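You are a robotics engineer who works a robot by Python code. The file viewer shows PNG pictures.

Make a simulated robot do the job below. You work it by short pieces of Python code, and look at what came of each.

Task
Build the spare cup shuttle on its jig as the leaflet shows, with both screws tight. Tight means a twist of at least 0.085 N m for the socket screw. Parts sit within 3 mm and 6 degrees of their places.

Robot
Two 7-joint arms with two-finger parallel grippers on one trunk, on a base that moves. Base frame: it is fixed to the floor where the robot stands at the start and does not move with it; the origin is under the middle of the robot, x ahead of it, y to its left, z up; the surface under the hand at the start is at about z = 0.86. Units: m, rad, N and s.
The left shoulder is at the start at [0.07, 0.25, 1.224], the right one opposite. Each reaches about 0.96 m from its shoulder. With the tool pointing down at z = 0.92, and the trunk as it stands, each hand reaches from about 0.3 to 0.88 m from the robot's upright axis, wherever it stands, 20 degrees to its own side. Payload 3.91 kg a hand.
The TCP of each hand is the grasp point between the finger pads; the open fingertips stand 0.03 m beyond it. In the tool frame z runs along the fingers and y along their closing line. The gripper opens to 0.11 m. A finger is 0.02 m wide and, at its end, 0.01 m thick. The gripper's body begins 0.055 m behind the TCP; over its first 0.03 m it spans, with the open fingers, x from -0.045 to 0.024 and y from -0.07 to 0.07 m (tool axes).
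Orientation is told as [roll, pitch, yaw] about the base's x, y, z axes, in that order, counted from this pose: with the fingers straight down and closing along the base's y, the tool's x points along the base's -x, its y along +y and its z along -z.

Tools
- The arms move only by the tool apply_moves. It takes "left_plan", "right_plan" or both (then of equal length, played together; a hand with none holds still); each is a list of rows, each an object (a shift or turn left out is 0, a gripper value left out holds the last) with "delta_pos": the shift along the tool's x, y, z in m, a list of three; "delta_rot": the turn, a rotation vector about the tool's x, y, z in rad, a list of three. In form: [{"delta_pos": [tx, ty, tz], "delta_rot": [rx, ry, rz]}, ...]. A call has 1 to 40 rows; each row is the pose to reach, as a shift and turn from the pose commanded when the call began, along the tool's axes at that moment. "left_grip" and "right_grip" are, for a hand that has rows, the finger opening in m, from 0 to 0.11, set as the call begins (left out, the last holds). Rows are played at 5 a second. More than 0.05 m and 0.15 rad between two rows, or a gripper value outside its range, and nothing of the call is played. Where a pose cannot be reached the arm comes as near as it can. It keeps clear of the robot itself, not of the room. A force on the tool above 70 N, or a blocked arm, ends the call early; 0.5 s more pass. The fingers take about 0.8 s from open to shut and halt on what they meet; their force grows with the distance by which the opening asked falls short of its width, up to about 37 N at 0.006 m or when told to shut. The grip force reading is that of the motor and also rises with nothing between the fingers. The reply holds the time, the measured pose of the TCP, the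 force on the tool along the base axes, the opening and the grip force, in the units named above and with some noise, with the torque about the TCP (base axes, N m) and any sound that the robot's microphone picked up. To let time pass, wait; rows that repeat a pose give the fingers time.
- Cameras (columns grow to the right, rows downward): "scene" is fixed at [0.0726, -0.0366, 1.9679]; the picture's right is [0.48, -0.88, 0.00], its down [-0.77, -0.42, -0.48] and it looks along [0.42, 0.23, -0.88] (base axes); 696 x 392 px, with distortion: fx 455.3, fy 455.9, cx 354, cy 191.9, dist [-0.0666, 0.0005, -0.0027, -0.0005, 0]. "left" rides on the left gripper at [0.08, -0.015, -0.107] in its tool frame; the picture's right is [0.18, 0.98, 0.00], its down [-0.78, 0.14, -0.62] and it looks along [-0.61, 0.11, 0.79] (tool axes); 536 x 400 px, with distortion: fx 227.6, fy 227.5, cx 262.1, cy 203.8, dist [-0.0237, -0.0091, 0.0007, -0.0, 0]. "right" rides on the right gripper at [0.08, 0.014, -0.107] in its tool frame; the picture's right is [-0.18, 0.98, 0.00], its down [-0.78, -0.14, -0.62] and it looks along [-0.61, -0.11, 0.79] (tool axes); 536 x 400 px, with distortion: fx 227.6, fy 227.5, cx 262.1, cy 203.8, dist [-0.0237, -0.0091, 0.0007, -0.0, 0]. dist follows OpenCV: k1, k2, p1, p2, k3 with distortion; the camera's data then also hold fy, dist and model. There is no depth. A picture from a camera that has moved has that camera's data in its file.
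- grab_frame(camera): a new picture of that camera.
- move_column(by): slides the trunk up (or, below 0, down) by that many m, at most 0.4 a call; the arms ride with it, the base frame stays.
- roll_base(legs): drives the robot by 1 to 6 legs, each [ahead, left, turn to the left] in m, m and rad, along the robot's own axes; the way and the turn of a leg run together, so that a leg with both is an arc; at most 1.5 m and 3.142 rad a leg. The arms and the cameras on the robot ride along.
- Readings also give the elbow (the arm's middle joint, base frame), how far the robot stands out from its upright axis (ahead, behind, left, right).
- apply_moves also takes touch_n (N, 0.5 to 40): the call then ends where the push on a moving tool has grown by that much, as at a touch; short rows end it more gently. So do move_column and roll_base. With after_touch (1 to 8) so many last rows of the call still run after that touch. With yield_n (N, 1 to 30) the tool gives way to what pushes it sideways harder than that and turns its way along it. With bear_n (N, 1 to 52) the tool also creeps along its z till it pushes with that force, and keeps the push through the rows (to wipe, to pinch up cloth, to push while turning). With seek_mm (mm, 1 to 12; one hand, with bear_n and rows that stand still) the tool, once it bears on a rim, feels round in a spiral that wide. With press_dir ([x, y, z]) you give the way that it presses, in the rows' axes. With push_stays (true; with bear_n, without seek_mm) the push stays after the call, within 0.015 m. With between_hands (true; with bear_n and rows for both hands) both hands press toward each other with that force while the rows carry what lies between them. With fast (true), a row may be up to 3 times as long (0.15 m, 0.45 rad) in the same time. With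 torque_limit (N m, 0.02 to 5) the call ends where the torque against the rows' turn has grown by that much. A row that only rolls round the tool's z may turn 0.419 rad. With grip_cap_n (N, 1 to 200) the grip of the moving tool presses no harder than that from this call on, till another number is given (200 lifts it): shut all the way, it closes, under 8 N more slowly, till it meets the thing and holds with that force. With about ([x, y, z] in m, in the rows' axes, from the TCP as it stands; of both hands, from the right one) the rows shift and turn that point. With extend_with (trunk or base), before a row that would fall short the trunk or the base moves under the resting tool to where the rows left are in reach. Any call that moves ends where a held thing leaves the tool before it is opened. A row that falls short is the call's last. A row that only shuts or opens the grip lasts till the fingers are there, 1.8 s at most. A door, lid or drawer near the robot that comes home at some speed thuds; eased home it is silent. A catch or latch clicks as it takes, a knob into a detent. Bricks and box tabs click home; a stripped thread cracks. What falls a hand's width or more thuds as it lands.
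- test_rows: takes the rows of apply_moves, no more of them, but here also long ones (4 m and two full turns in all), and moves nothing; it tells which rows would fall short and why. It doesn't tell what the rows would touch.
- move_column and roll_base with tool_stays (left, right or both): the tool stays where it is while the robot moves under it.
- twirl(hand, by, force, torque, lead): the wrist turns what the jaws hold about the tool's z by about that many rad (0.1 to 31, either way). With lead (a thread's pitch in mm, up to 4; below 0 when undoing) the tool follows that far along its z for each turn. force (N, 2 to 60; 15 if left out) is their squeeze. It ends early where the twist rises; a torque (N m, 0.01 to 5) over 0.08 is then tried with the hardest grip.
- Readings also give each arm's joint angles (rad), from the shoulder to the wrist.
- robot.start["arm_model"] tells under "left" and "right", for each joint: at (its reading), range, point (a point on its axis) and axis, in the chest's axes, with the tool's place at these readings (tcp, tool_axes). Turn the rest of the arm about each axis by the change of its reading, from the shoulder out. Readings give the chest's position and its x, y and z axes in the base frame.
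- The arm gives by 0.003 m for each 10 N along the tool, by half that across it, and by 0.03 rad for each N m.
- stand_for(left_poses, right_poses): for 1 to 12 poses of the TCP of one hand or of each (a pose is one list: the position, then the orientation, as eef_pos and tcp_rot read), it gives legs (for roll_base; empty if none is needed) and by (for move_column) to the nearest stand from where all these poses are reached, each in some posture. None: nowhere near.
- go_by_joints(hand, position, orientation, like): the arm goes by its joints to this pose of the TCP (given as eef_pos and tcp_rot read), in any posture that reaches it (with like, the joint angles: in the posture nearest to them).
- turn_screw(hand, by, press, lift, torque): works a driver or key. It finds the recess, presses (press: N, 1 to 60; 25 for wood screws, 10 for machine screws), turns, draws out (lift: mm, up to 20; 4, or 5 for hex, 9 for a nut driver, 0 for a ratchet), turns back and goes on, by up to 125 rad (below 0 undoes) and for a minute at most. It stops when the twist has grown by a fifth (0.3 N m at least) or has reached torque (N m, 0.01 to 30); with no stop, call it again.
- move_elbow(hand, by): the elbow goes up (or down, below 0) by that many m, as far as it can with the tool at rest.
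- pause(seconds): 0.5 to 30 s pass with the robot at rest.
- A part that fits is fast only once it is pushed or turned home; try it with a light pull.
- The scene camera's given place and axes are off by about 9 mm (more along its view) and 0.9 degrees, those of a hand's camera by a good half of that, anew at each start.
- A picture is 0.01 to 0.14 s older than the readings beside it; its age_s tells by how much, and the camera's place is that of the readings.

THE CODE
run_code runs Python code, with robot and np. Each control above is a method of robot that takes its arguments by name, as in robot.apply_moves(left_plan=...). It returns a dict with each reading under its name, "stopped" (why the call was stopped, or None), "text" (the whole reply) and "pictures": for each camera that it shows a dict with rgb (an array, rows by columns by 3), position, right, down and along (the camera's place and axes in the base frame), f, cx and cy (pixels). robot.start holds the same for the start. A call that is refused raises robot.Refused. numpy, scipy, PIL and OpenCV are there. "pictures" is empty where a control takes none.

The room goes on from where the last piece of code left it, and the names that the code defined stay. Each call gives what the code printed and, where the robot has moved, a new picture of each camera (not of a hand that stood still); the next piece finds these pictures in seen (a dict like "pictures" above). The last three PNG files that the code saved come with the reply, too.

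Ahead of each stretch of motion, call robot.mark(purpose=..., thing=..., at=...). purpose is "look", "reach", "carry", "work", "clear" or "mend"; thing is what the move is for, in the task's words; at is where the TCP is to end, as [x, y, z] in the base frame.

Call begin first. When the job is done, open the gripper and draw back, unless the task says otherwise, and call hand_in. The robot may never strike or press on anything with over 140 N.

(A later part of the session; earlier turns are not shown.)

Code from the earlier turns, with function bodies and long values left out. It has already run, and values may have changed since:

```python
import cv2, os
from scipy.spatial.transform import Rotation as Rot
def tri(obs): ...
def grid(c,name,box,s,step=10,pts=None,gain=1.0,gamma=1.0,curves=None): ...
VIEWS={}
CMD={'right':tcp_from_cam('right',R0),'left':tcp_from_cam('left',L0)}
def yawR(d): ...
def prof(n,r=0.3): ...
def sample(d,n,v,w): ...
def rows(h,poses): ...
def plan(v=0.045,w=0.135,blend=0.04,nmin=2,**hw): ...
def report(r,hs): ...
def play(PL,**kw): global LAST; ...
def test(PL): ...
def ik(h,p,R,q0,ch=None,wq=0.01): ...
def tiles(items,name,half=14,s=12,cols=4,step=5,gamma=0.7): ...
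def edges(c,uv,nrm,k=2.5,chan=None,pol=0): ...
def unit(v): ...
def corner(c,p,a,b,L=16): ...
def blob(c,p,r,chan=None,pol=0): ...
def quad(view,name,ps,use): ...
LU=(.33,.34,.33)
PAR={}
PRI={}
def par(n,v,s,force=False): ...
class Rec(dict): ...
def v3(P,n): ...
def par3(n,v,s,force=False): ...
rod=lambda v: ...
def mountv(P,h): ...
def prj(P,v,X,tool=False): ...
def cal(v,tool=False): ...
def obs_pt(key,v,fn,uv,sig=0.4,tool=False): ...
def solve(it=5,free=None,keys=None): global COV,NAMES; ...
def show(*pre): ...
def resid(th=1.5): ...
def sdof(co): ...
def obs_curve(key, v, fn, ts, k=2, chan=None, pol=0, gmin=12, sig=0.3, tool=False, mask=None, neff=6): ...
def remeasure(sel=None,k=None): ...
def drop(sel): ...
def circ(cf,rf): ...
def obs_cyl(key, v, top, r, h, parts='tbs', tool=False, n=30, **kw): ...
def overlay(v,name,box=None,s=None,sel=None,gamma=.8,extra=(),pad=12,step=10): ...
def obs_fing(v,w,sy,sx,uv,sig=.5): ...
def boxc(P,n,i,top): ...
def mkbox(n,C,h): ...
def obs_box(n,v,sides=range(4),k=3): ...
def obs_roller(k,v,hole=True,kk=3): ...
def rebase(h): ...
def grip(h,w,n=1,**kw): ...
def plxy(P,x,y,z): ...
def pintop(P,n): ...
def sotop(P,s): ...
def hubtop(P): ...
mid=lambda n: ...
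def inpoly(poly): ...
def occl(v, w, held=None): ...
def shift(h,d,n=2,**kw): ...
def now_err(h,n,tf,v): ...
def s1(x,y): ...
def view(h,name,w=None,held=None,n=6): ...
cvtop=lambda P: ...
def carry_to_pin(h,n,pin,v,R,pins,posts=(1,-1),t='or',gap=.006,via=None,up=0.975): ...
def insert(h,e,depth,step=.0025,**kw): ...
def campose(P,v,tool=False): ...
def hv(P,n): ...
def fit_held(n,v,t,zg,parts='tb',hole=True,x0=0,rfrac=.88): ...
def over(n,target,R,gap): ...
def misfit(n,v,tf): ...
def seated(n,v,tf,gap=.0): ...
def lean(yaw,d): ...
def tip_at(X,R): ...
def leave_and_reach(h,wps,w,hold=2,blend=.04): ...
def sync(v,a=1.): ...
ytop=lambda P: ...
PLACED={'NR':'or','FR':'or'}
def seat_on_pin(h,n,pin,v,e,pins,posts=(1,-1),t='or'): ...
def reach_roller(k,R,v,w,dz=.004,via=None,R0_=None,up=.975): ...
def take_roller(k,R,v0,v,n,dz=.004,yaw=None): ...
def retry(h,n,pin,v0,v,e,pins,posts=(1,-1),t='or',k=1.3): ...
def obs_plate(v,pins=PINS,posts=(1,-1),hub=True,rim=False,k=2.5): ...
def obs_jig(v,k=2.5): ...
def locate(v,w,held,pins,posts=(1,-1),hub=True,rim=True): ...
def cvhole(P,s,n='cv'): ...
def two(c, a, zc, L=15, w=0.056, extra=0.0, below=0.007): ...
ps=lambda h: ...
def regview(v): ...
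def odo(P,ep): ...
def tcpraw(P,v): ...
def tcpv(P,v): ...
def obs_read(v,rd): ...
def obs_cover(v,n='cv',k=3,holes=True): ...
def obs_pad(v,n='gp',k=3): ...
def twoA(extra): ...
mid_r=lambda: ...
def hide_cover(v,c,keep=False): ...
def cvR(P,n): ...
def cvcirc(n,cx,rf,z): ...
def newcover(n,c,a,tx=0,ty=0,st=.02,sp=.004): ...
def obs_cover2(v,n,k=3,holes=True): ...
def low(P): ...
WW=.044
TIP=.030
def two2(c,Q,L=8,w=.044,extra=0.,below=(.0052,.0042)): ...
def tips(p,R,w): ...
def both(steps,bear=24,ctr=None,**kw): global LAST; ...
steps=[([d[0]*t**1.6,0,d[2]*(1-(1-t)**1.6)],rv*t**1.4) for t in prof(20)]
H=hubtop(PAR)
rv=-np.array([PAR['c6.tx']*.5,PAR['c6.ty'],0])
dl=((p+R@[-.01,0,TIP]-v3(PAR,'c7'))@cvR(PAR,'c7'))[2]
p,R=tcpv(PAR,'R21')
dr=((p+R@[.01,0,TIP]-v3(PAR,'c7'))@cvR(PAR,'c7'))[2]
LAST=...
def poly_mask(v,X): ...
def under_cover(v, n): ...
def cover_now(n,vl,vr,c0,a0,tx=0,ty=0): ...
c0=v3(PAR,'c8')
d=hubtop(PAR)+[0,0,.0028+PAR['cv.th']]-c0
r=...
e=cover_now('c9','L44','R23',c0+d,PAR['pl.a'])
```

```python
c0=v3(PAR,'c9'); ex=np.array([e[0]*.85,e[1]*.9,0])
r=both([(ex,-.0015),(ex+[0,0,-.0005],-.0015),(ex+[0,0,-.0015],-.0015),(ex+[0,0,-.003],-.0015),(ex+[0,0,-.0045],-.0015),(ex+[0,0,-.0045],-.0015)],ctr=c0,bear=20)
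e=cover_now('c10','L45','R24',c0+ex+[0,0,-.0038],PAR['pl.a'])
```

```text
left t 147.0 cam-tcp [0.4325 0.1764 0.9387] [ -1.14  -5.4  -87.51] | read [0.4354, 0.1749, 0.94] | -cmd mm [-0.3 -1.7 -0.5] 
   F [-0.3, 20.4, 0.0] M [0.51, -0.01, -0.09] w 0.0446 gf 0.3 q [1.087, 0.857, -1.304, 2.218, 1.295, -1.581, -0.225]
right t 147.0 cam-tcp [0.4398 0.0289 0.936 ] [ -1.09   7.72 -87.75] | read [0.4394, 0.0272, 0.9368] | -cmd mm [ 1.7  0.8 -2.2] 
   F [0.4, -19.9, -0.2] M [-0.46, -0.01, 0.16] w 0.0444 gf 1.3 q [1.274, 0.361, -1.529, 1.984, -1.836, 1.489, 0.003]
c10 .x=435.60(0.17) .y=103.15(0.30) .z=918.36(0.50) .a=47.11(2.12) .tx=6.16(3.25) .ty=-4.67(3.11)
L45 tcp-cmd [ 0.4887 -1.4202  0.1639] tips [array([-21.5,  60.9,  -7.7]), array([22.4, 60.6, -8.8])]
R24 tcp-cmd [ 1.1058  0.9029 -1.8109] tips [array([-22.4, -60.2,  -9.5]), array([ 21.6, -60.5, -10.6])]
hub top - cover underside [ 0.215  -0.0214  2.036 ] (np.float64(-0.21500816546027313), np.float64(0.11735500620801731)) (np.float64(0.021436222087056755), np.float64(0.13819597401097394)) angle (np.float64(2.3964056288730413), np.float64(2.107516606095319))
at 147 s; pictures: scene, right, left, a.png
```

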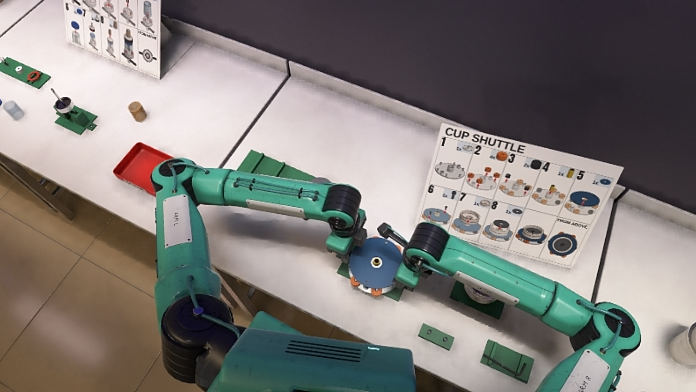

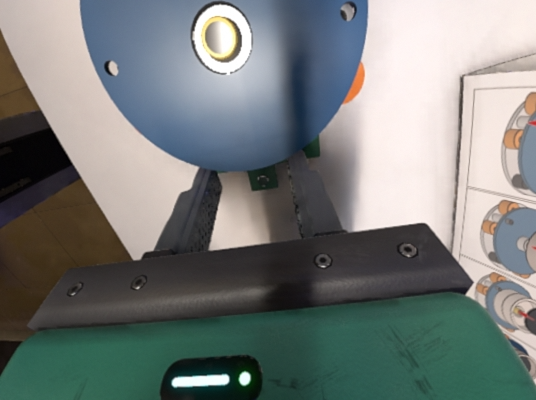

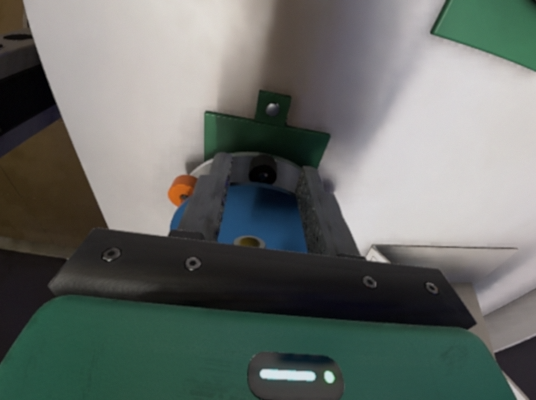

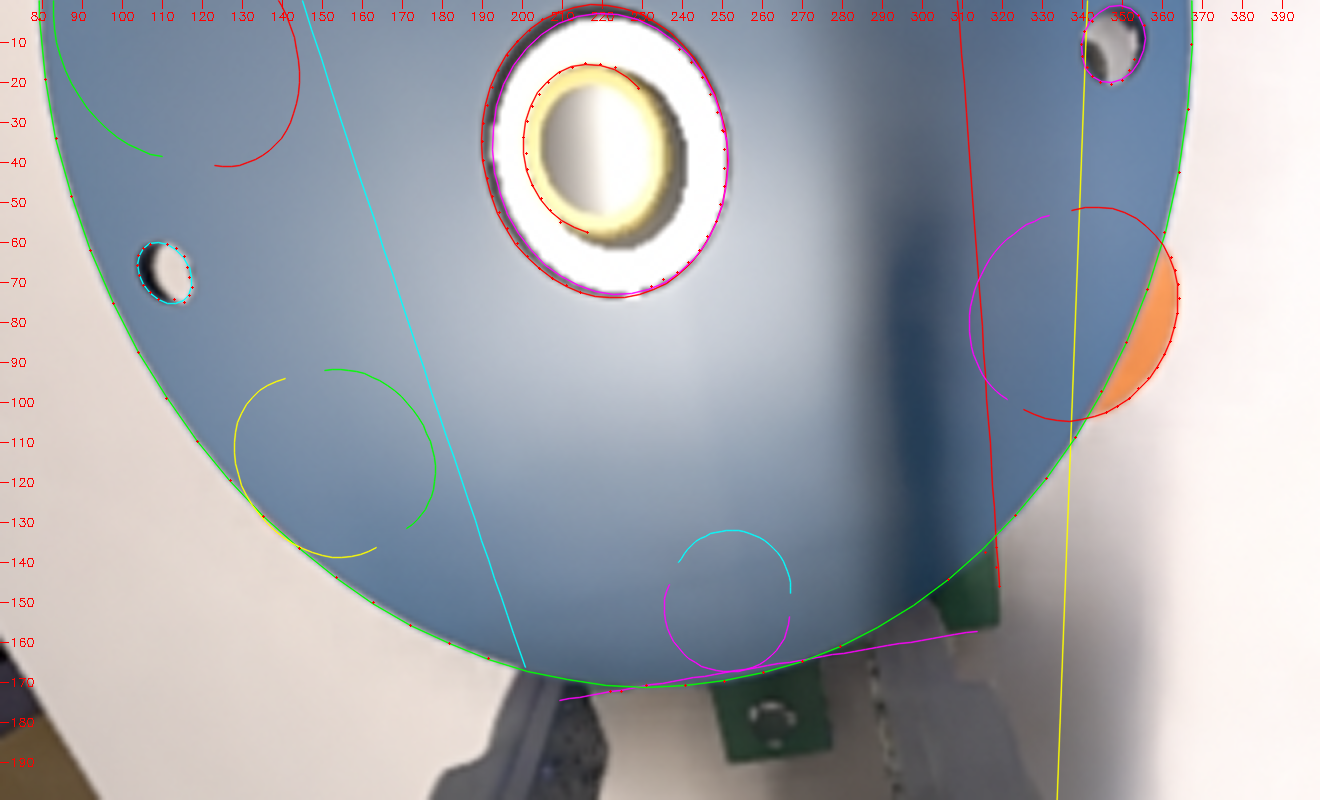

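```python
c0=v3(PAR,'c10'); d=np.array([.0001,0,-.0123])
r=both([(d*t,[-.004*t,.003*t,-.001*t]) for t in prof(6)]+[(d,[-.004,.003,-.001])],ctr=c0,bear=14)
e=cover_now('c11','L46','R25',c0+d,PAR['pl.a'])
def hole_tiles(v,n,name,half=16):
    t=np.linspace(0,6.3,40); its=[]
    for s in(-1,1):
        cur=[prj(PAR,v,circ(lambda P:sotop(P,s),lambda P:P['so.ri'])(PAR,t)),prj(PAR,v,cvcirc(n,lambda P:s*P['cv.d'],lambda P:P['cv.rh'],lambda P:-P['cv.th'])(PAR,t))]
        c=prj(PAR,v,sotop(PAR,s)+[0,0,.003])[0]; c[1]=max(c[1],half)
        its+=[(VIEWS[v],c,dict(curves=cur,pts=None,gamma=.8)),(VIEWS[v],c,dict(pts=None,gamma=.8))]
    tiles(its,name,half=half,s=11,cols=4)
hole_tiles('R25','c11','b.png')
```

```text
left t 148.9 cam-tcp [0.4336 0.1769 0.9265] [ -1.15  -5.83 -87.32] | read [0.4327, 0.1764, 0.9262] | -cmd mm [ 0.6 -1.3 -0.1] 
   F [0.9, 13.9, -0.3] M [0.34, 0.05, -0.12] w 0.0448 gf 0.9 q [1.066, 0.859, -1.314, 2.21, 1.269, -1.557, -0.236]
right t 148.9 cam-tcp [0.4393 0.0289 0.9261] [ -1.24   7.77 -88.05] | read [0.4389, 0.0271, 0.9247] | -cmd mm [ 1.1  0.8 -0.1] 
   F [-0.4, -14.1, -0.2] M [-0.31, -0.05, 0.21] w 0.0444 gf 1.1 q [1.258, 0.363, -1.541, 1.976, -1.854, 1.475, 0.0]
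c11 .x=435.63(0.16) .y=102.88(0.28) .z=906.86(0.46) .a=46.60(1.84) .tx=-5.36(3.08) .ty=2.06(3.31)
L46 tcp-cmd [ 0.0089 -1.5304  0.3397] tips [array([-21.8,  60.9,  -8. ]), array([22.2, 60.8, -8.8])]
R25 tcp-cmd [ 0.823   0.4213 -0.4495] tips [array([-22.5, -60.1,  -9.4]), array([ 21.5, -60.6, -10.3])]
hub top - cover underside [ 0.1933  0.2565 13.5214] (np.float64(-0.1932673760066672), np.float64(0.10252034336645588)) (np.float64(-0.256540215533993), np.float64(0.0962528634839941)) angle (np.float64(1.903047453618363), np.float64(1.8161184152788343))
at 149 s; pictures: scene, right, left, a.png, b.png
```

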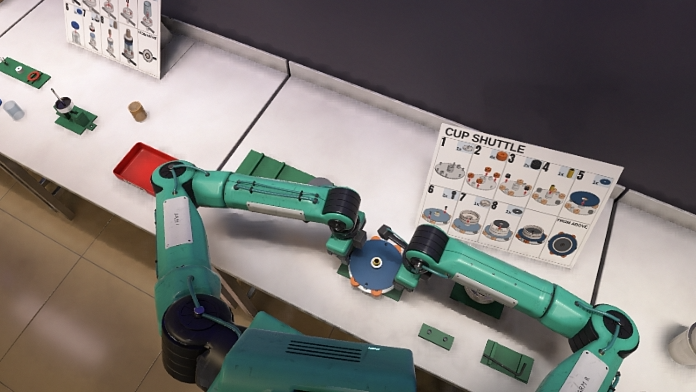

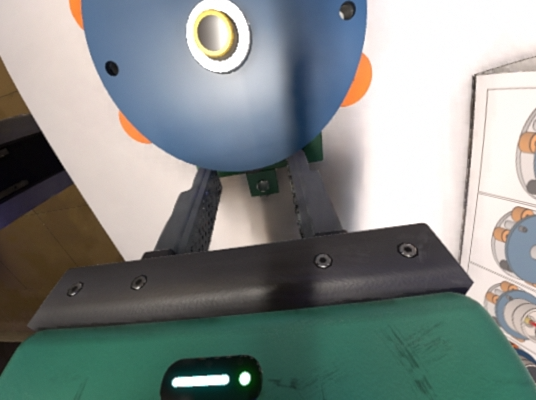

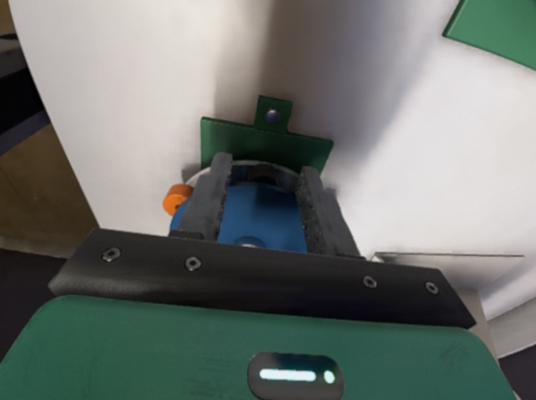

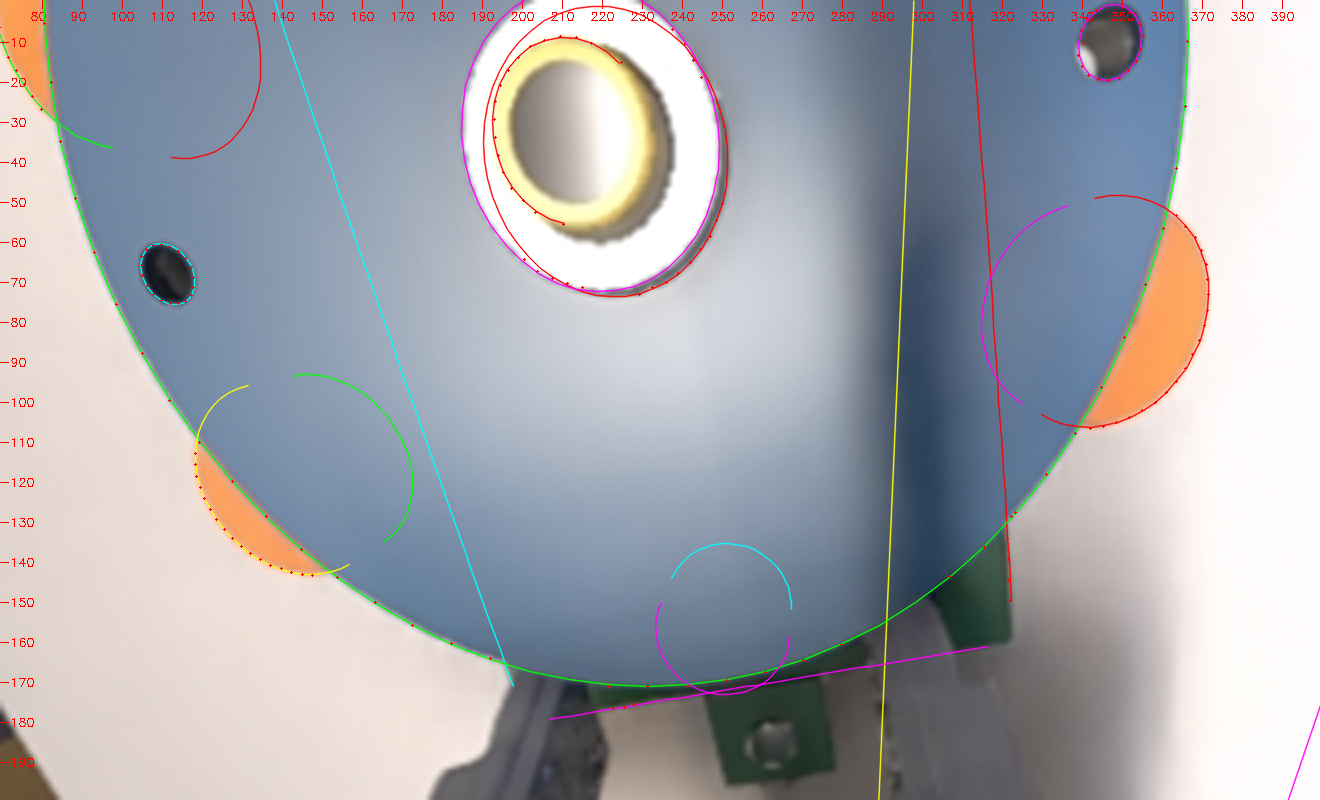

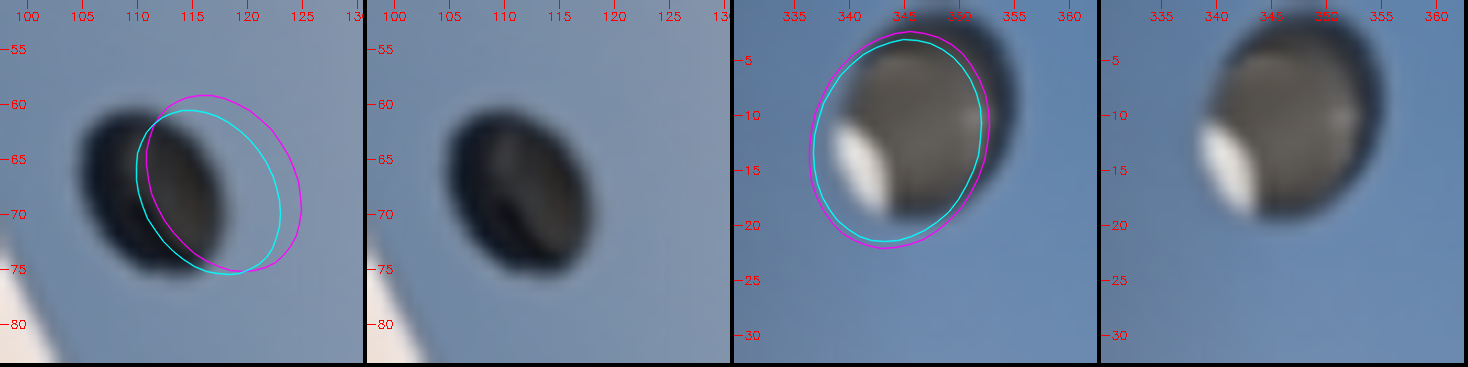

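```python
c0=v3(PAR,'c11'); d=np.array([0.0001,0.0002,-.0026])
r=both([(d*t,-.001*t) for t in(.4,.8,1,1,1)],ctr=c0,bear=8)
e=cover_now('c12','L47','R26',c0+[0,0,-.0014],PAR['pl.a'])
if e[2]>.0143:
    uy=np.array([-np.sin(PAR['pl.a']),np.cos(PAR['pl.a']),0])
    robot.mark(purpose='clear',thing='blue cover',at=(CMD['right'][0]-uy*.009).tolist())
    r=play({h:[(CMD[h][0]+s*uy*x+[0,0,z],CMD[h][1]) for x,z in[(.001,.001),(.002,.0012),(.0035,.0012),(.006,.0015),(.009,.002)]] for h,s in(('left',1),('right',-1))})
    e=cover_now('c13','L48','R27',v3(PAR,'c12'),PAR['pl.a']); hole_tiles('R27','c13','b.png')
```

```text
left t 150.1 cam-tcp [0.4331 0.1773 0.9246] [ -1.08  -6.21 -87.49] | read [0.4337, 0.1748, 0.9247] | -cmd mm [-0.1 -1.1  0.6] 
   F [-0.9, 6.9, 2.6] M [0.14, 0.0, -0.08] w 0.0448 gf 1.1 q [1.059, 0.864, -1.314, 2.208, 1.267, -1.546, -0.243]
right t 150.1 cam-tcp [0.4393 0.0283 0.9246] [ -1.23   8.5  -87.91] | read [0.4397, 0.0269, 0.9235] | -cmd mm [ 1.1 -0.1  1.1] 
   F [-0.2, -8.0, 2.9] M [-0.19, 0.01, 0.08] w 0.0444 gf 0.8 q [1.251, 0.368, -1.539, 1.976, -1.857, 1.463, -0.009]
c12 .x=435.55(0.16) .y=102.87(0.28) .z=905.28(0.45) .a=46.29(1.86) .tx=1.87(3.12) .ty=1.93(3.12)
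L47 tcp-cmd [-0.3119 -1.5309  1.4748] tips [array([-21.8,  60.9,  -8.3]), array([22.2, 60.7, -9. ])]
R26 tcp-cmd [ 0.6359 -0.054  -0.02  ] tips [array([-22.6, -60.2,  -9.4]), array([ 21.4, -60.5, -10.3])]
hub top - cover underside [ 0.2732  0.2642 15.1224] (np.float64(-0.27316243742070423), np.float64(0.09744427544574219)) (np.float64(-0.2642469102395739), np.float64(0.09887349260762704)) angle (np.float64(1.593941075258426), np.float64(1.8322557897481537))
left t 151.9 cam-tcp [0.4337 0.1826 0.926 ] [ -1.12  -6.7  -87.4 ] | read [0.4342, 0.182, 0.9266] | -cmd mm [ 0.9 -4.8  0. ] 
   F [-0.6, 0.9, 0.3] M [0.02, -0.02, 0.03] w 0.0444 gf 0.0 q [1.058, 0.885, -1.307, 2.213, 1.276, -1.534, -0.258]
right t 151.9 cam-tcp [0.4385 0.0216 0.9263] [ -1.33   8.81 -88.06] | read [0.4381, 0.0208, 0.9249] | -cmd mm [-0.2  2.3  0.8] 
   F [0.0, -0.5, -0.1] M [0.04, 0.0, 0.02] w 0.0441 gf 0.1 q [1.25, 0.391, -1.536, 1.995, -1.855, 1.459, -0.01]
c13 .x=435.82(0.16) .y=103.01(0.28) .z=905.23(0.46) .a=41.12(1.69) .tx=-2.88(4.60) .ty=2.44(3.39)
L48 tcp-cmd [ 0.5631 -4.2553  0.4345] tips [array([-21.7,  66.7,  -6.9]), array([22.3, 66.7, -7.6])]
R27 tcp-cmd [-0.5185  2.2109 -0.5143] tips [array([-23.6, -66.9,  -8. ]), array([ 20.4, -67. ,  -8.9])]
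hub top - cover underside [ 0.0005  0.093  15.2358] (np.float64(-0.00047808861119991164), np.float64(0.09892585788375145)) (np.float64(-0.09303609194452611), np.float64(0.09899420662514336)) angle (np.float64(-3.5477735489948605), np.float64(1.652372232240684))
at 152 s; pictures: scene, right, left, a.png, b.png
```

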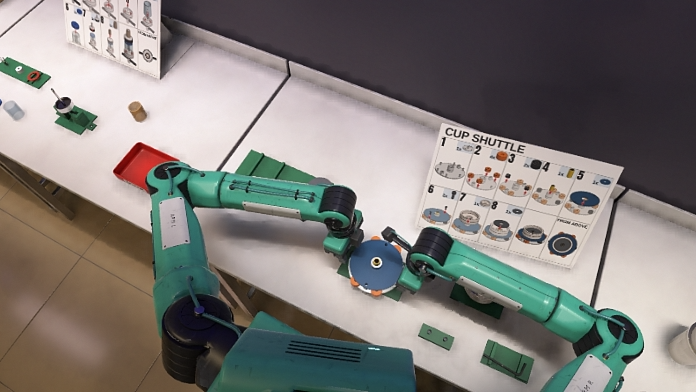

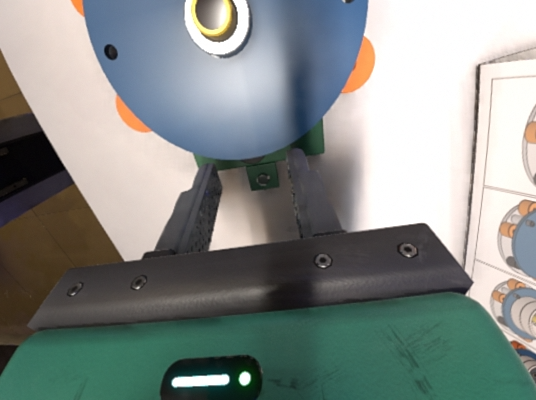

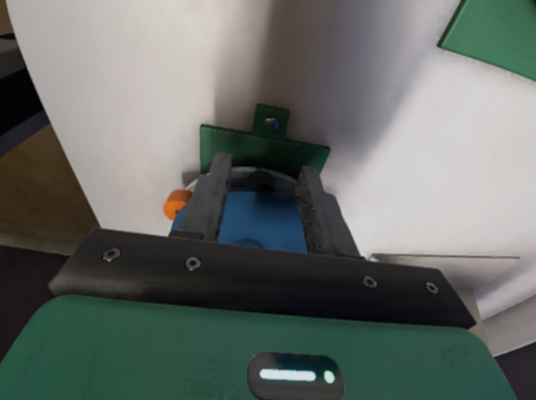

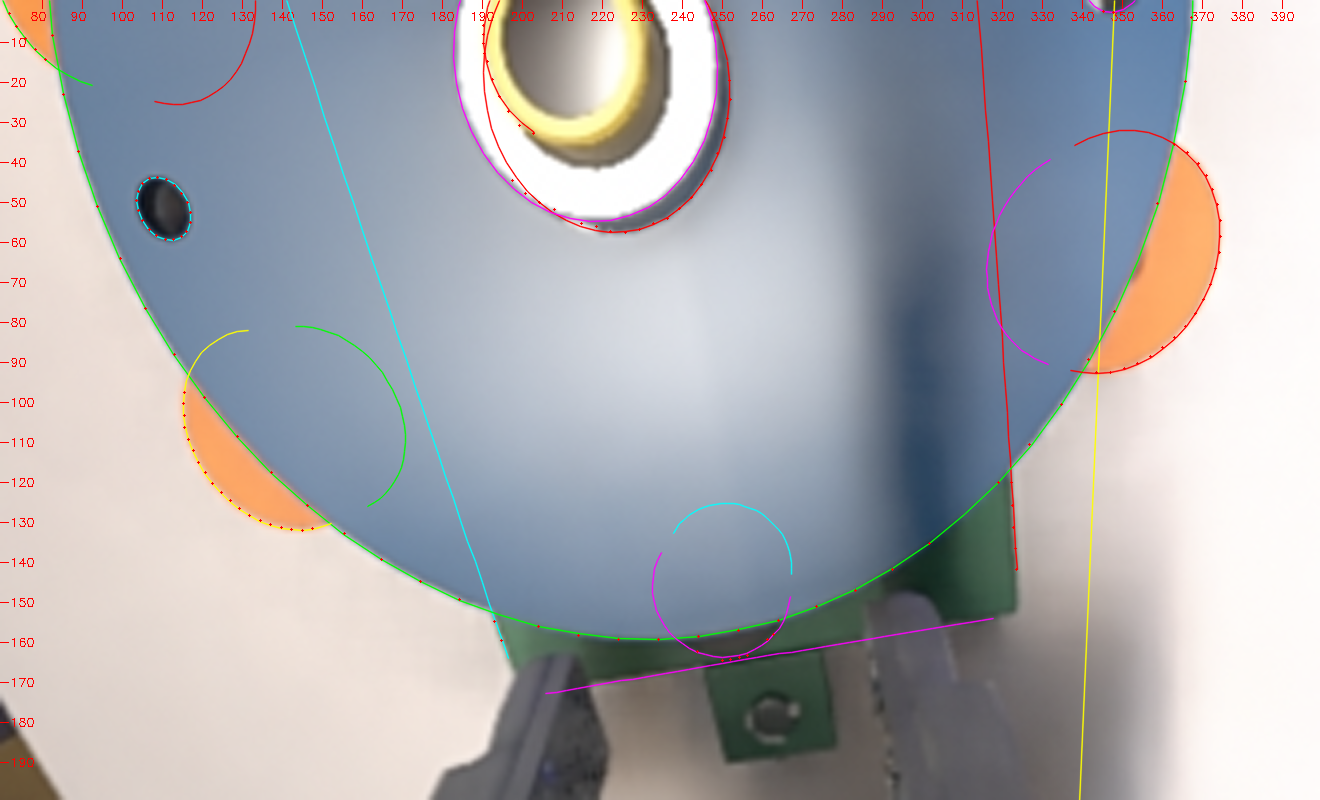

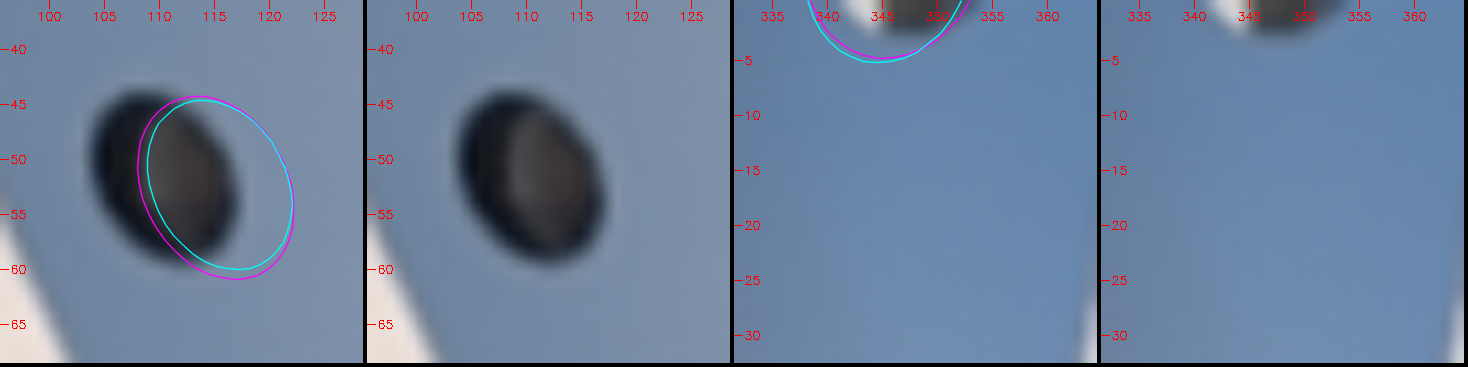

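```python
for k,obs in{'s1':[('R1',(171.3,62.6)),('R2',(120.3,98)),('R3',(93.5,113.5))],'s2':[('R1',(183.3,112.3)),('R2',(146,163)),('R8',(247.5,19.5))]}.items():
    X,_=tri([(cal(v),uv) for v,uv in obs]); print(k,X,_); par3(k,X,.003)
par('sc.r',.005,.001); par('sc.h',.006,.002); par('sc.rs',.003,.001)
for k in('s1','s2'):
    for v in('R1','R2','R3')+(('R8',) if k=='s2' else ()):
        obs_cyl(k,v,lambda P,k=k:v3(P,k),lambda P:P['sc.r'],lambda P:P['sc.h'],'ts',n=14,k=2,chan=(0,1,0),neff=4)
        if v in('R2','R3'):
            obs_cyl(k+'s',v,lambda P,k=k:[P[k+'.x'],P[k+'.y'],P['tz']+P['sh.h']+.003],lambda P:P['sc.rs'],lambda P:.003,'b',n=14,k=3,chan=(0,1,0),neff=2,sig=.6)
solve(2); remeasure(lambda a:a[1][0] in('s1','s2','s1s','s2s'),k=1.5); solve(2); show('s1','s2','sc','sh','tz')
t=np.linspace(0,6.3,40); its=[]
for v in('R2','R3'):
    for k in('s1','s2'):
        cur=[prj(PAR,v,circ(lambda P:v3(P,k)-[0,0,d],lambda P:P['sc.r'])(PAR,t)) for d in(0,.006)]
        its.append((VIEWS[v],prj(PAR,v,v3(PAR,k)-[0,0,.006])[0],dict(curves=cur,pts=None,gamma=.5)))
its.append((L18,(162,220),dict(pts=None))); its.append((L18,(515,310),dict(pts=None)))
tiles(its,'a.png',half=22,s=10,cols=3)
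```

```text
s1 [ 0.3565 -0.0796  0.8883] [array([-0.1, -0.2]), array([-0.3, -0.1]), array([0.6, 0.4])]
s2 [ 0.3566 -0.1204  0.8847] [array([-0.1,  0.4]), array([ 0.3, -0.3]), array([-0. , -0.3])]
s1 .x=355.47(0.40) .y=-80.18(0.34) .z=886.87(0.69)
s2 .x=356.63(0.26) .y=-120.37(0.34) .z=885.67(0.53)
sc .r=4.72(0.03) .h=6.00(2.00) .rs=2.71(0.17)
sh .x=355.42(0.23) .y=-100.65(0.32) .hx=16.12(0.09) .hy=40.03(0.09) .a=45.03(2.32) .h=10.27(0.33)
tz =860.59(0.43)
at 152 s; pictures: a.png
```

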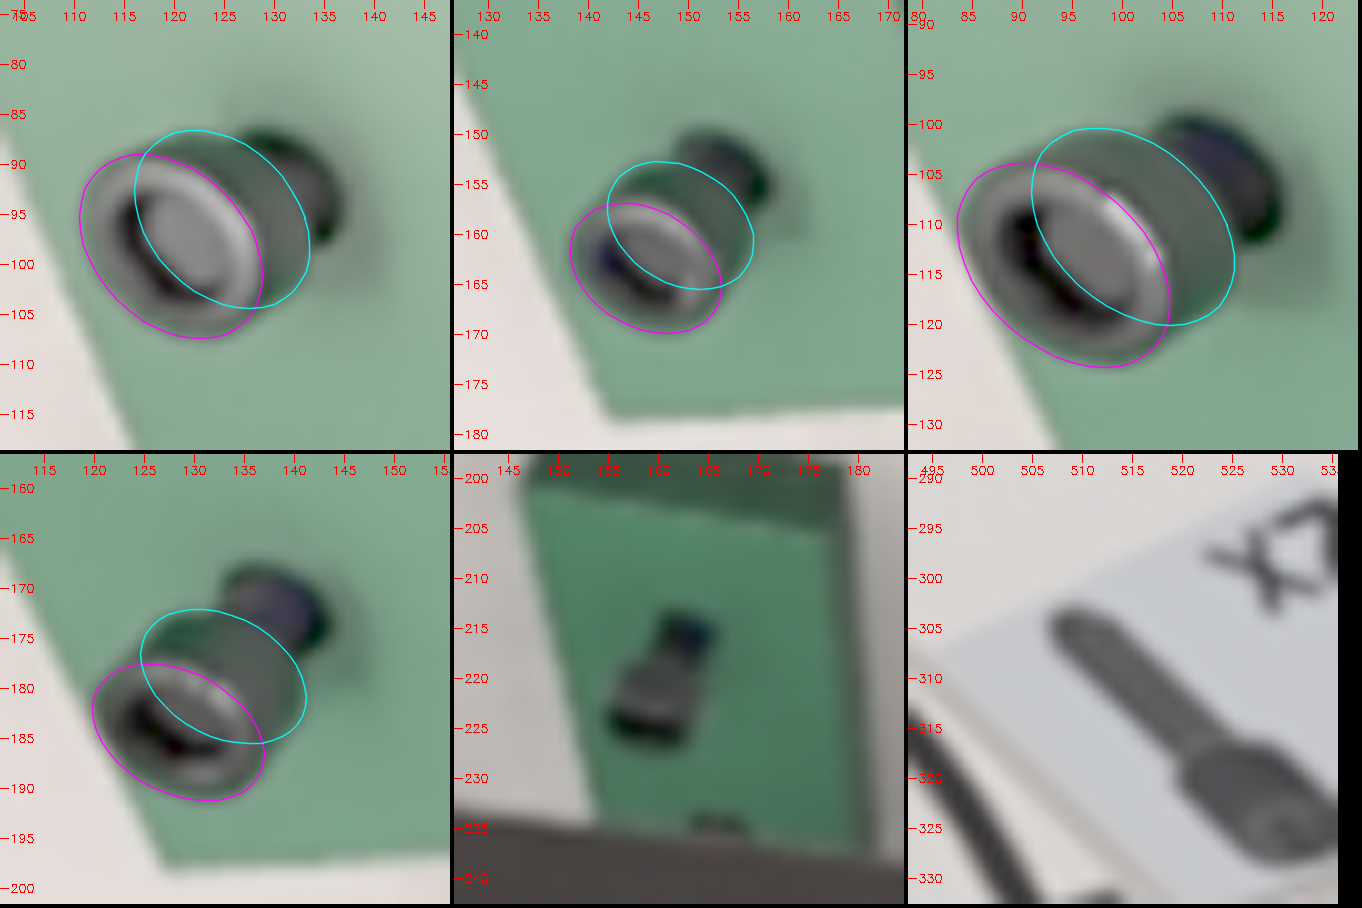

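```python
sync('L48'); sync('R27')
for v,h in(('L48','left'),('R27','right')): print(h,np.degrees(Rot.from_matrix(tcpv(PAR,v)[1]@CMD[h][1].T).as_rotvec())); CMD[h]=(CMD[h][0],tcpv(PAR,v)[1])
YS=yawR(-87); tg=np.array([PAR['s1.x'],PAR['s1.y'],.8862+TIP-.005])
robot.mark(purpose='reach',thing='socket screw',at=tg.tolist())
pl,pr=CMD['left'][0],CMD['right'][0]
PL=plan(left=[(pl+[0,.015,.04],None),([.47,.31,.965],lean(-95,20))],right=[(pr+[0,-.015,.04],None),(tg+[.002,.004,.055],YS),(tg+[0,0,.015],YS)],blend=.03,v=.03)
if 'every row' in test(PL)['text']:
    play({h:ps[:4] for h,ps in PL.items()}) if False else None
    play(PL,right_grip=.03)
    view('right','R28'); obs_box('sh','R28'); obs_box('cm','R28')
    for k in('s1','s2'): obs_cyl(k,'R28',lambda P,k=k:v3(P,k),lambda P:P['sc.r'],lambda P:P['sc.h'],'tsb',n=14,k=3,neff=4,gmin=8)
    solve(2); remeasure(lambda a:a[0]=='R28',k=1.5); solve(1); show('s1','s2','sc'); print((tcpv(PAR,'R28')[0]-CMD['right'][0])*1e3)
    overlay('R28','a.png',(200,110,310,230),gamma=.5)
```

```text
left [ 0.3722 -0.0003  0.4227]
right [-0.1222  0.189   0.2117]
[9, 9] every row is in reach
left t 154.2 cam-tcp [0.4705 0.3117 0.9639] [ -0.02 -20.27 -95.24] | read [0.4708, 0.3104, 0.9642] | -cmd mm [ 0.5  1.7 -1.1] 
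   F [-0.9, 0.3, 0.7] M [0.0, 0.01, -0.01] w 0.0444 gf 0.0 q [1.002, 1.23, -1.131, 2.068, 1.637, -1.34, -0.901]
right t 154.2 cam-tcp [ 0.3558 -0.0778  0.9254] [  0.29   0.16 -87.14] | read [0.3548, -0.0807, 0.9258] | -cmd mm [ 0.3  2.4 -0.8] 
   F [0.4, -0.3, 0.3] M [0.05, -0.01, -0.03] w 0.0304 gf 0.1 q [1.253, 0.579, -1.616, 2.328, -1.922, 1.595, 0.134]
s1 .x=354.67(0.25) .y=-80.42(0.32) .z=885.76(0.51)
s2 .x=356.39(0.24) .y=-120.46(0.33) .z=885.25(0.50)
sc .r=4.72(0.03) .h=5.12(0.45) .rs=2.97(0.14)
[-0.0505  1.5244 -0.3305]
at 154 s; pictures: scene, right, left, a.png
```

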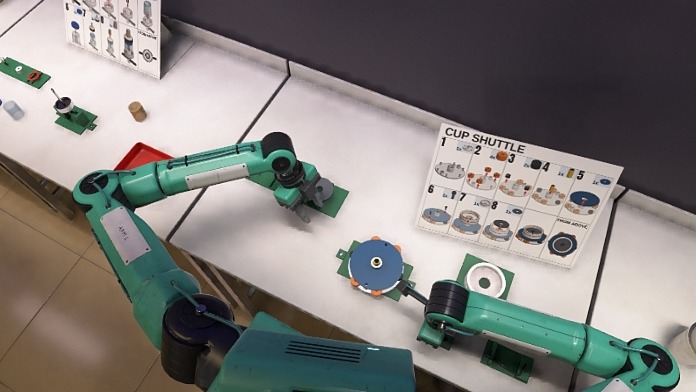

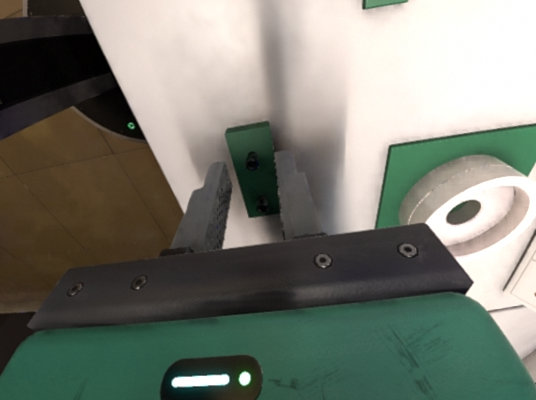

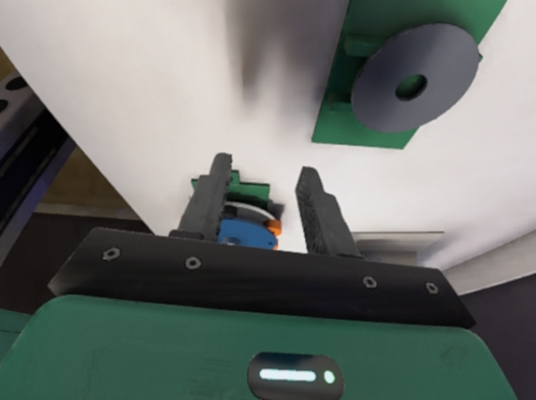

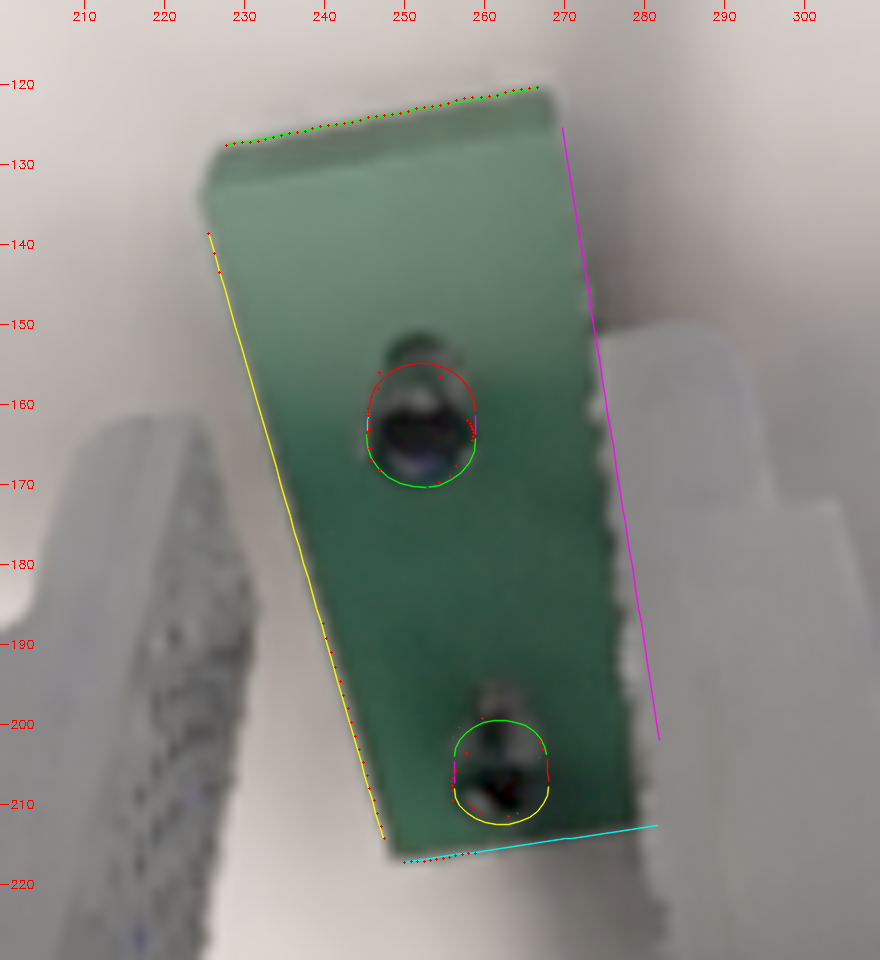

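```python
sync('R28',.8)
def take_screw(k,v):
    tg=np.array([PAR[k+'.x'],PAR[k+'.y'],.8855+TIP-.006])
    PL=plan(right=[(tg,YS)],v=.008); PL['right']+=[PL['right'][-1]]
    play(PL,right_grip=.02); r=grip('right',0.0,n=2,grip_cap_n=22)
    view('right',v,held=(.006,.022,.048)); obs_box('sh',v); obs_box('cm',v); solve(2)
    p,R=tcpv(PAR,v); print('head top in tool',(v3(PAR,k)-p)@R*1e3); return r
r=take_screw('s1','R29')
HF=v3(PAR,'c13')+cvR(PAR,'c13')@[PAR['cv.d'],0,0]; HN=v3(PAR,'c13')+cvR(PAR,'c13')@[-PAR['cv.d'],0,0]; print(HF,sotop(PAR,1),HN,sotop(PAR,-1))
if .007<r['right_grip_width']<.011:
    p=CMD['right'][0]; tg=HF+[0,0,.049+.008]
    robot.mark(purpose='carry',thing='socket screw',at=(HF+[0,0,.043]).tolist())
    PL=plan(right=[(p+[0,0,.06],YS),(tg+[-.004,-.01,.03],YS),(tg,YS)],blend=.035,v=.03); PL['right']+=[PL['right'][-1]]
    play(PL); view('right','R30',held=(.006,.022,.05))
    tiles([(R29,(252,165),dict(pts=None,gamma=.5)),(R30,(252,165),dict(pts=None,gamma=.5))],'a.png',half=28,s=12,cols=2)
```

```text
right t 155.0 cam-tcp [ 0.3567 -0.0804  0.9087] [  0.11   0.03 -87.07] | read [0.356, -0.0816, 0.9091] | -cmd mm [ 2.1  0.1 -0.8] 
   F [0.5, -0.8, -0.4] M [-0.03, 0.05, 0.02] w 0.0202 gf 0.0 q [1.227, 0.586, -1.639, 2.313, -1.96, 1.578, 0.12]
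right t 156.0 cam-tcp [ 0.3566 -0.0806  0.9104] [  0.    -0.11 -87.09] | read [0.356, -0.0822, 0.91] | -cmd mm [ 1.9 -0.2  0.9] 
   F [0.5, -0.3, -0.7] M [-0.02, -0.02, -0.02] w 0.0091 gf 22.2 q [1.229, 0.585, -1.639, 2.311, -1.957, 1.578, 0.117]
head top in tool [ 0.0578 -1.8248 24.0584]
[0.4932 0.1054 0.9051] [0.4934 0.1057 0.9013] [0.3785 0.1007 0.9054] [0.3783 0.1006 0.9013]
right t 159.4 cam-tcp [0.4933 0.1045 0.9624] [ -0.13  -0.11 -87.09] | read [0.494, 0.1028, 0.9619] | -cmd mm [ 0.  -1.   0.3] 
   F [-0.4, 0.1, 0.6] M [0.0, -0.04, 0.01] w 0.0091 gf 22.0 q [1.372, 0.106, -1.534, 1.66, -1.77, 1.606, -0.07]
at 159 s; pictures: scene, right, a.png
```

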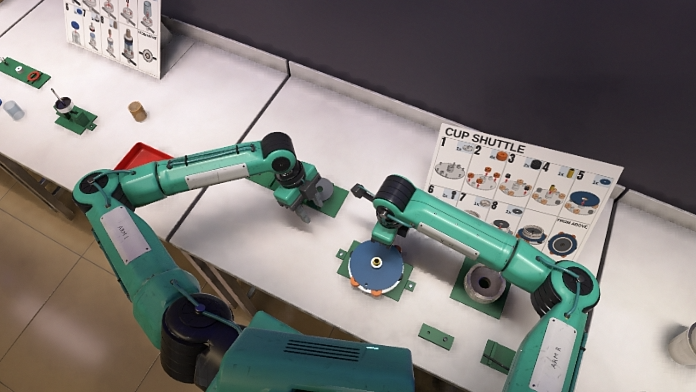

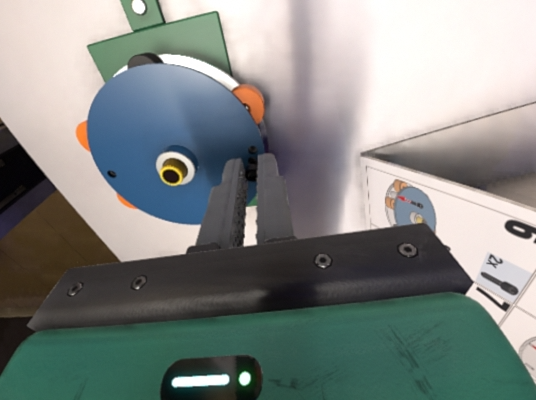

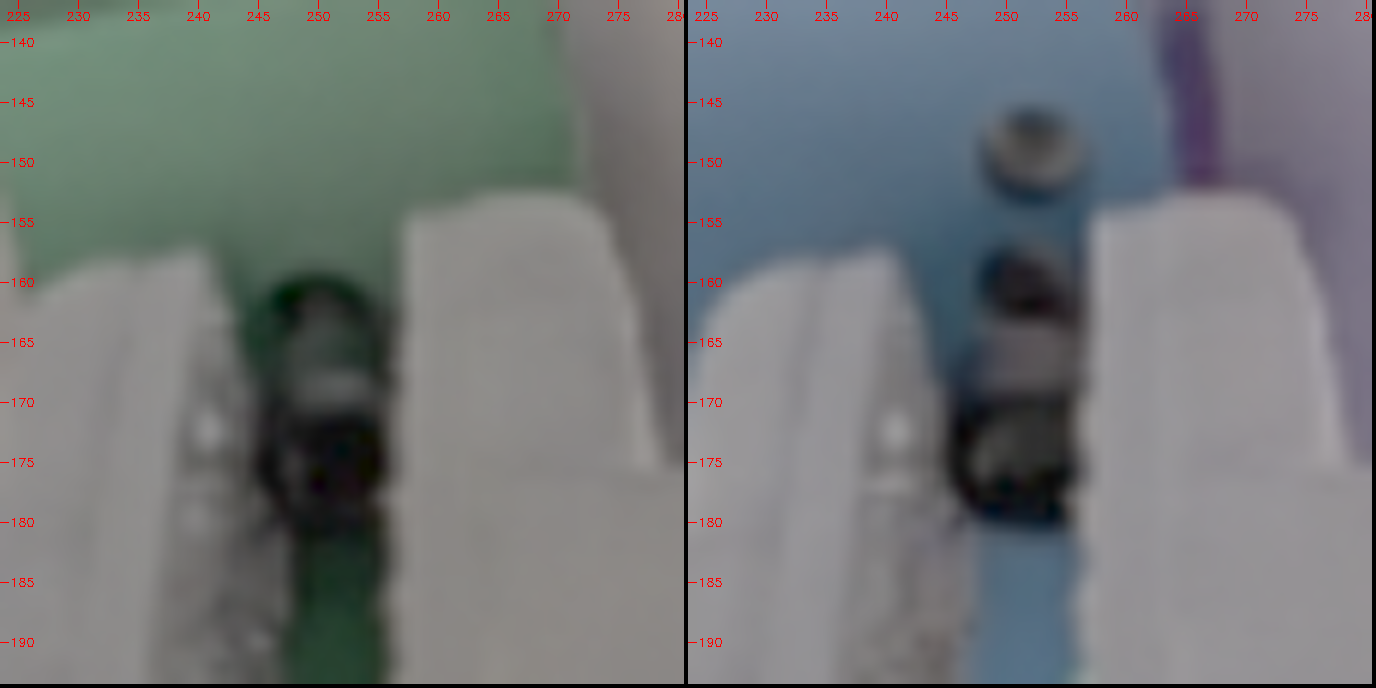

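```python
PRI['c13.tx']=(0,.002);PRI['c13.ty']=(0,.002)
def locate2(v,n='c13'):
    obs_jig(v); obs_cover2(v,n,3); drop(lambda k:k==(v,(n,'i'))); under_cover(v,n)
    obs_cyl('hub',v,hubtop,lambda P:P['hub.r'],lambda P:0,'t',k=2,chan=LU,gmin=20)
    for k in(2,1.5):
        solve(2,keys=lambda k:k[0]==v,free=lambda a:a.split('.')[0]==v); remeasure(lambda a:a[0]==v,k=k)
    solve(2)
def hole(s,n='c13'): return v3(PAR,n)+cvR(PAR,n)@[s*PAR['cv.d'],0,0]
locate2('R30'); p,R=tcpv(PAR,'R30'); print('hole in tool',(hole(1)-p)@R*1e3,'post',(sotop(PAR,1)-p)@R*1e3,'tcp-cmd',(p-CMD['right'][0])*1e3); show('c13')
t=np.linspace(0,6.3,40)
cur=[prj(PAR,'R30',circ(lambda P:[0,0,z],lambda P:r_)(PAR,t),True) for z,r_ in[(.024,.0048),(.044,.0029),(.048,.0029)]]+[prj(PAR,'R30',circ(lambda P:hole(1),lambda P:P['cv.rh'])(PAR,t))]
grid(R30,'a.png',(230,138,275,188),18,5,curves=cur,gamma=.5); overlay('R30','b.png',(60,10,300,240))
```

```text
hole in tool [ 1.5374 -0.6527 56.8034] post [ 1.9307 -0.4077 60.8598] tcp-cmd [ 0.7833 -1.4513 -0.039 ]
c13 .x=435.83(0.14) .y=102.96(0.27) .z=905.32(0.44) .a=40.96(1.51) .tx=-0.44(1.72) .ty=0.63(1.61)
at 159 s; pictures: a.png, b.png
```

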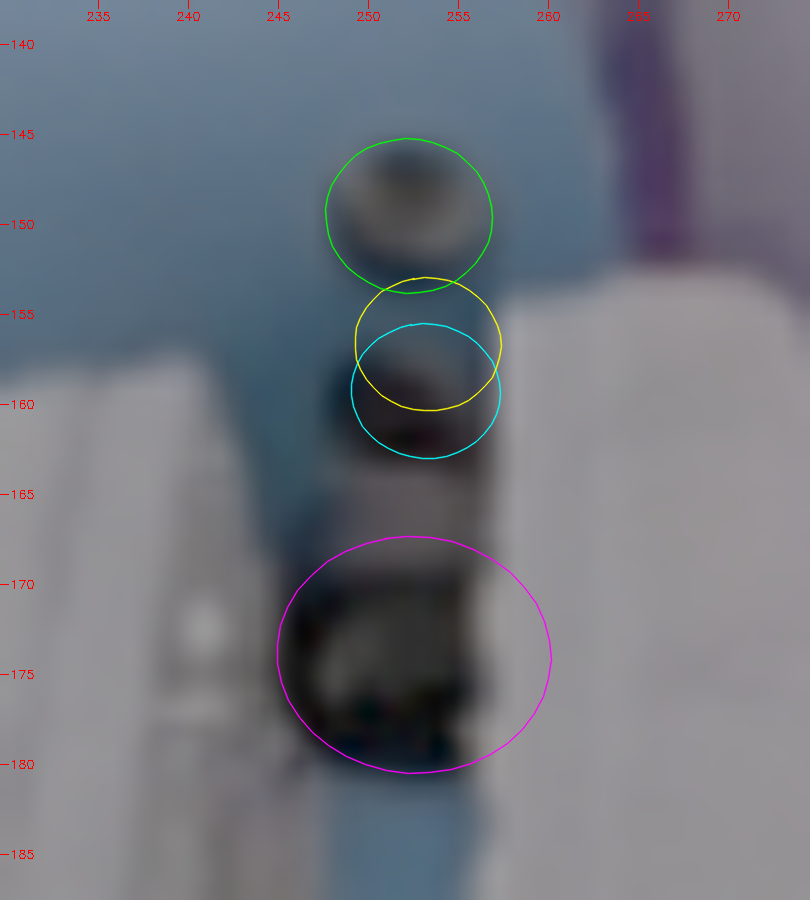

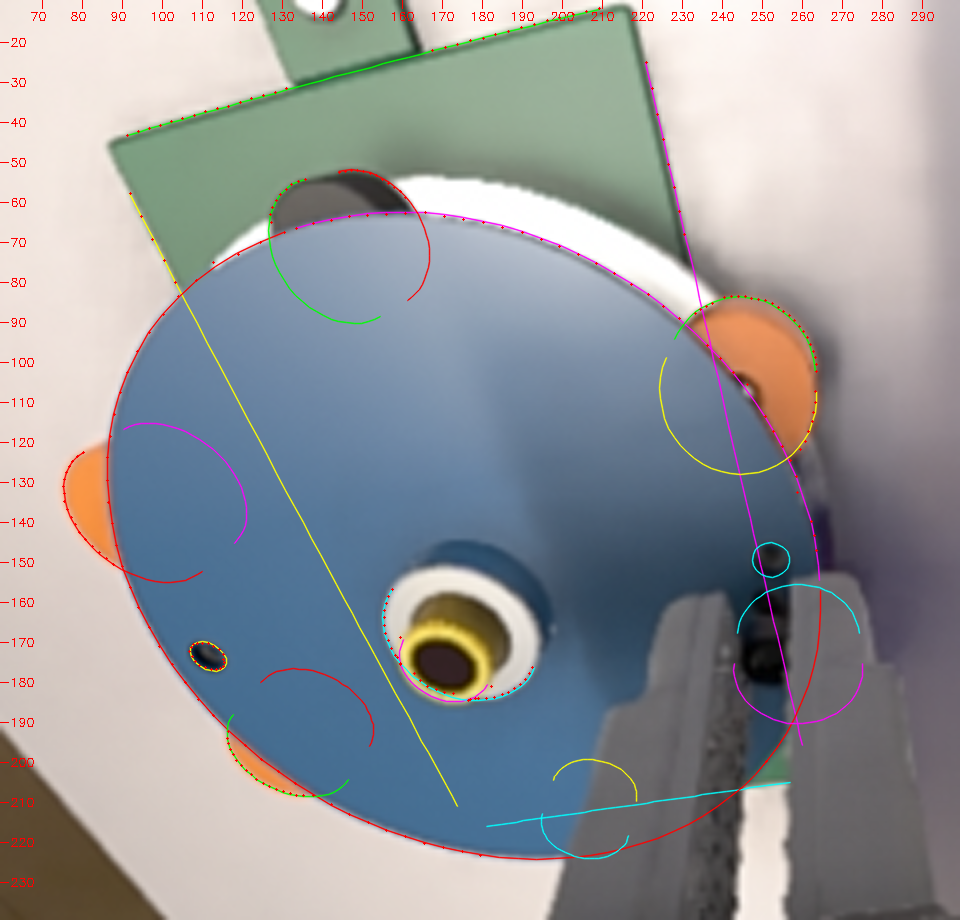

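```python
SL=.0445
def screw_view(v,s,zs=(.024,)):
    view('right',v,held=(.006,.022,.05)); locate2(v); p,R=tcpv(PAR,v)
    print('hole in tool',(hole(s)-p)@R*1e3,'post',(sotop(PAR,s)-p)@R*1e3,'tcp-cmd',(p-CMD['right'][0])*1e3)
    t=np.linspace(0,6.3,40)
    cur=[prj(PAR,v,circ(lambda P:[0,0,z],lambda P:.0048)(PAR,t),True) for z in zs]+[prj(PAR,v,circ(lambda P:hole(s),lambda P:P['cv.rh'])(PAR,t))]
    tiles([(VIEWS[v],(252,167),dict(pts=None,gamma=.5,curves=cur)),(VIEWS[v],(252,167),dict(pts=None,gamma=.5))],'a.png',half=24,s=13,cols=2)
e=R@[.0016,0,0]+[0,0,-(.0568-SL)]
r=insert('right',e,.008,step=.0015,touch_n=4)
screw_view('R31',1)
```

```text
right t 161.7 cam-tcp [0.4958 0.1068 0.9425] [ -0.13  -0.19 -87.16] | read [0.4962, 0.1055, 0.9428] | -cmd mm [ 2.6 -0.2  0.7] 
   F [0.4, 0.7, 0.0] M [0.02, -0.02, -0.01] w 0.0091 gf 22.3 q [1.347, 0.101, -1.557, 1.642, -1.796, 1.58, -0.077]
hole in tool [-0.2477 -1.5866 36.767 ] post [ 0.1725 -1.3225 40.8846] tcp-cmd [ 1.7029 -1.2424  0.2053]
at 162 s; pictures: scene, right, a.png
```

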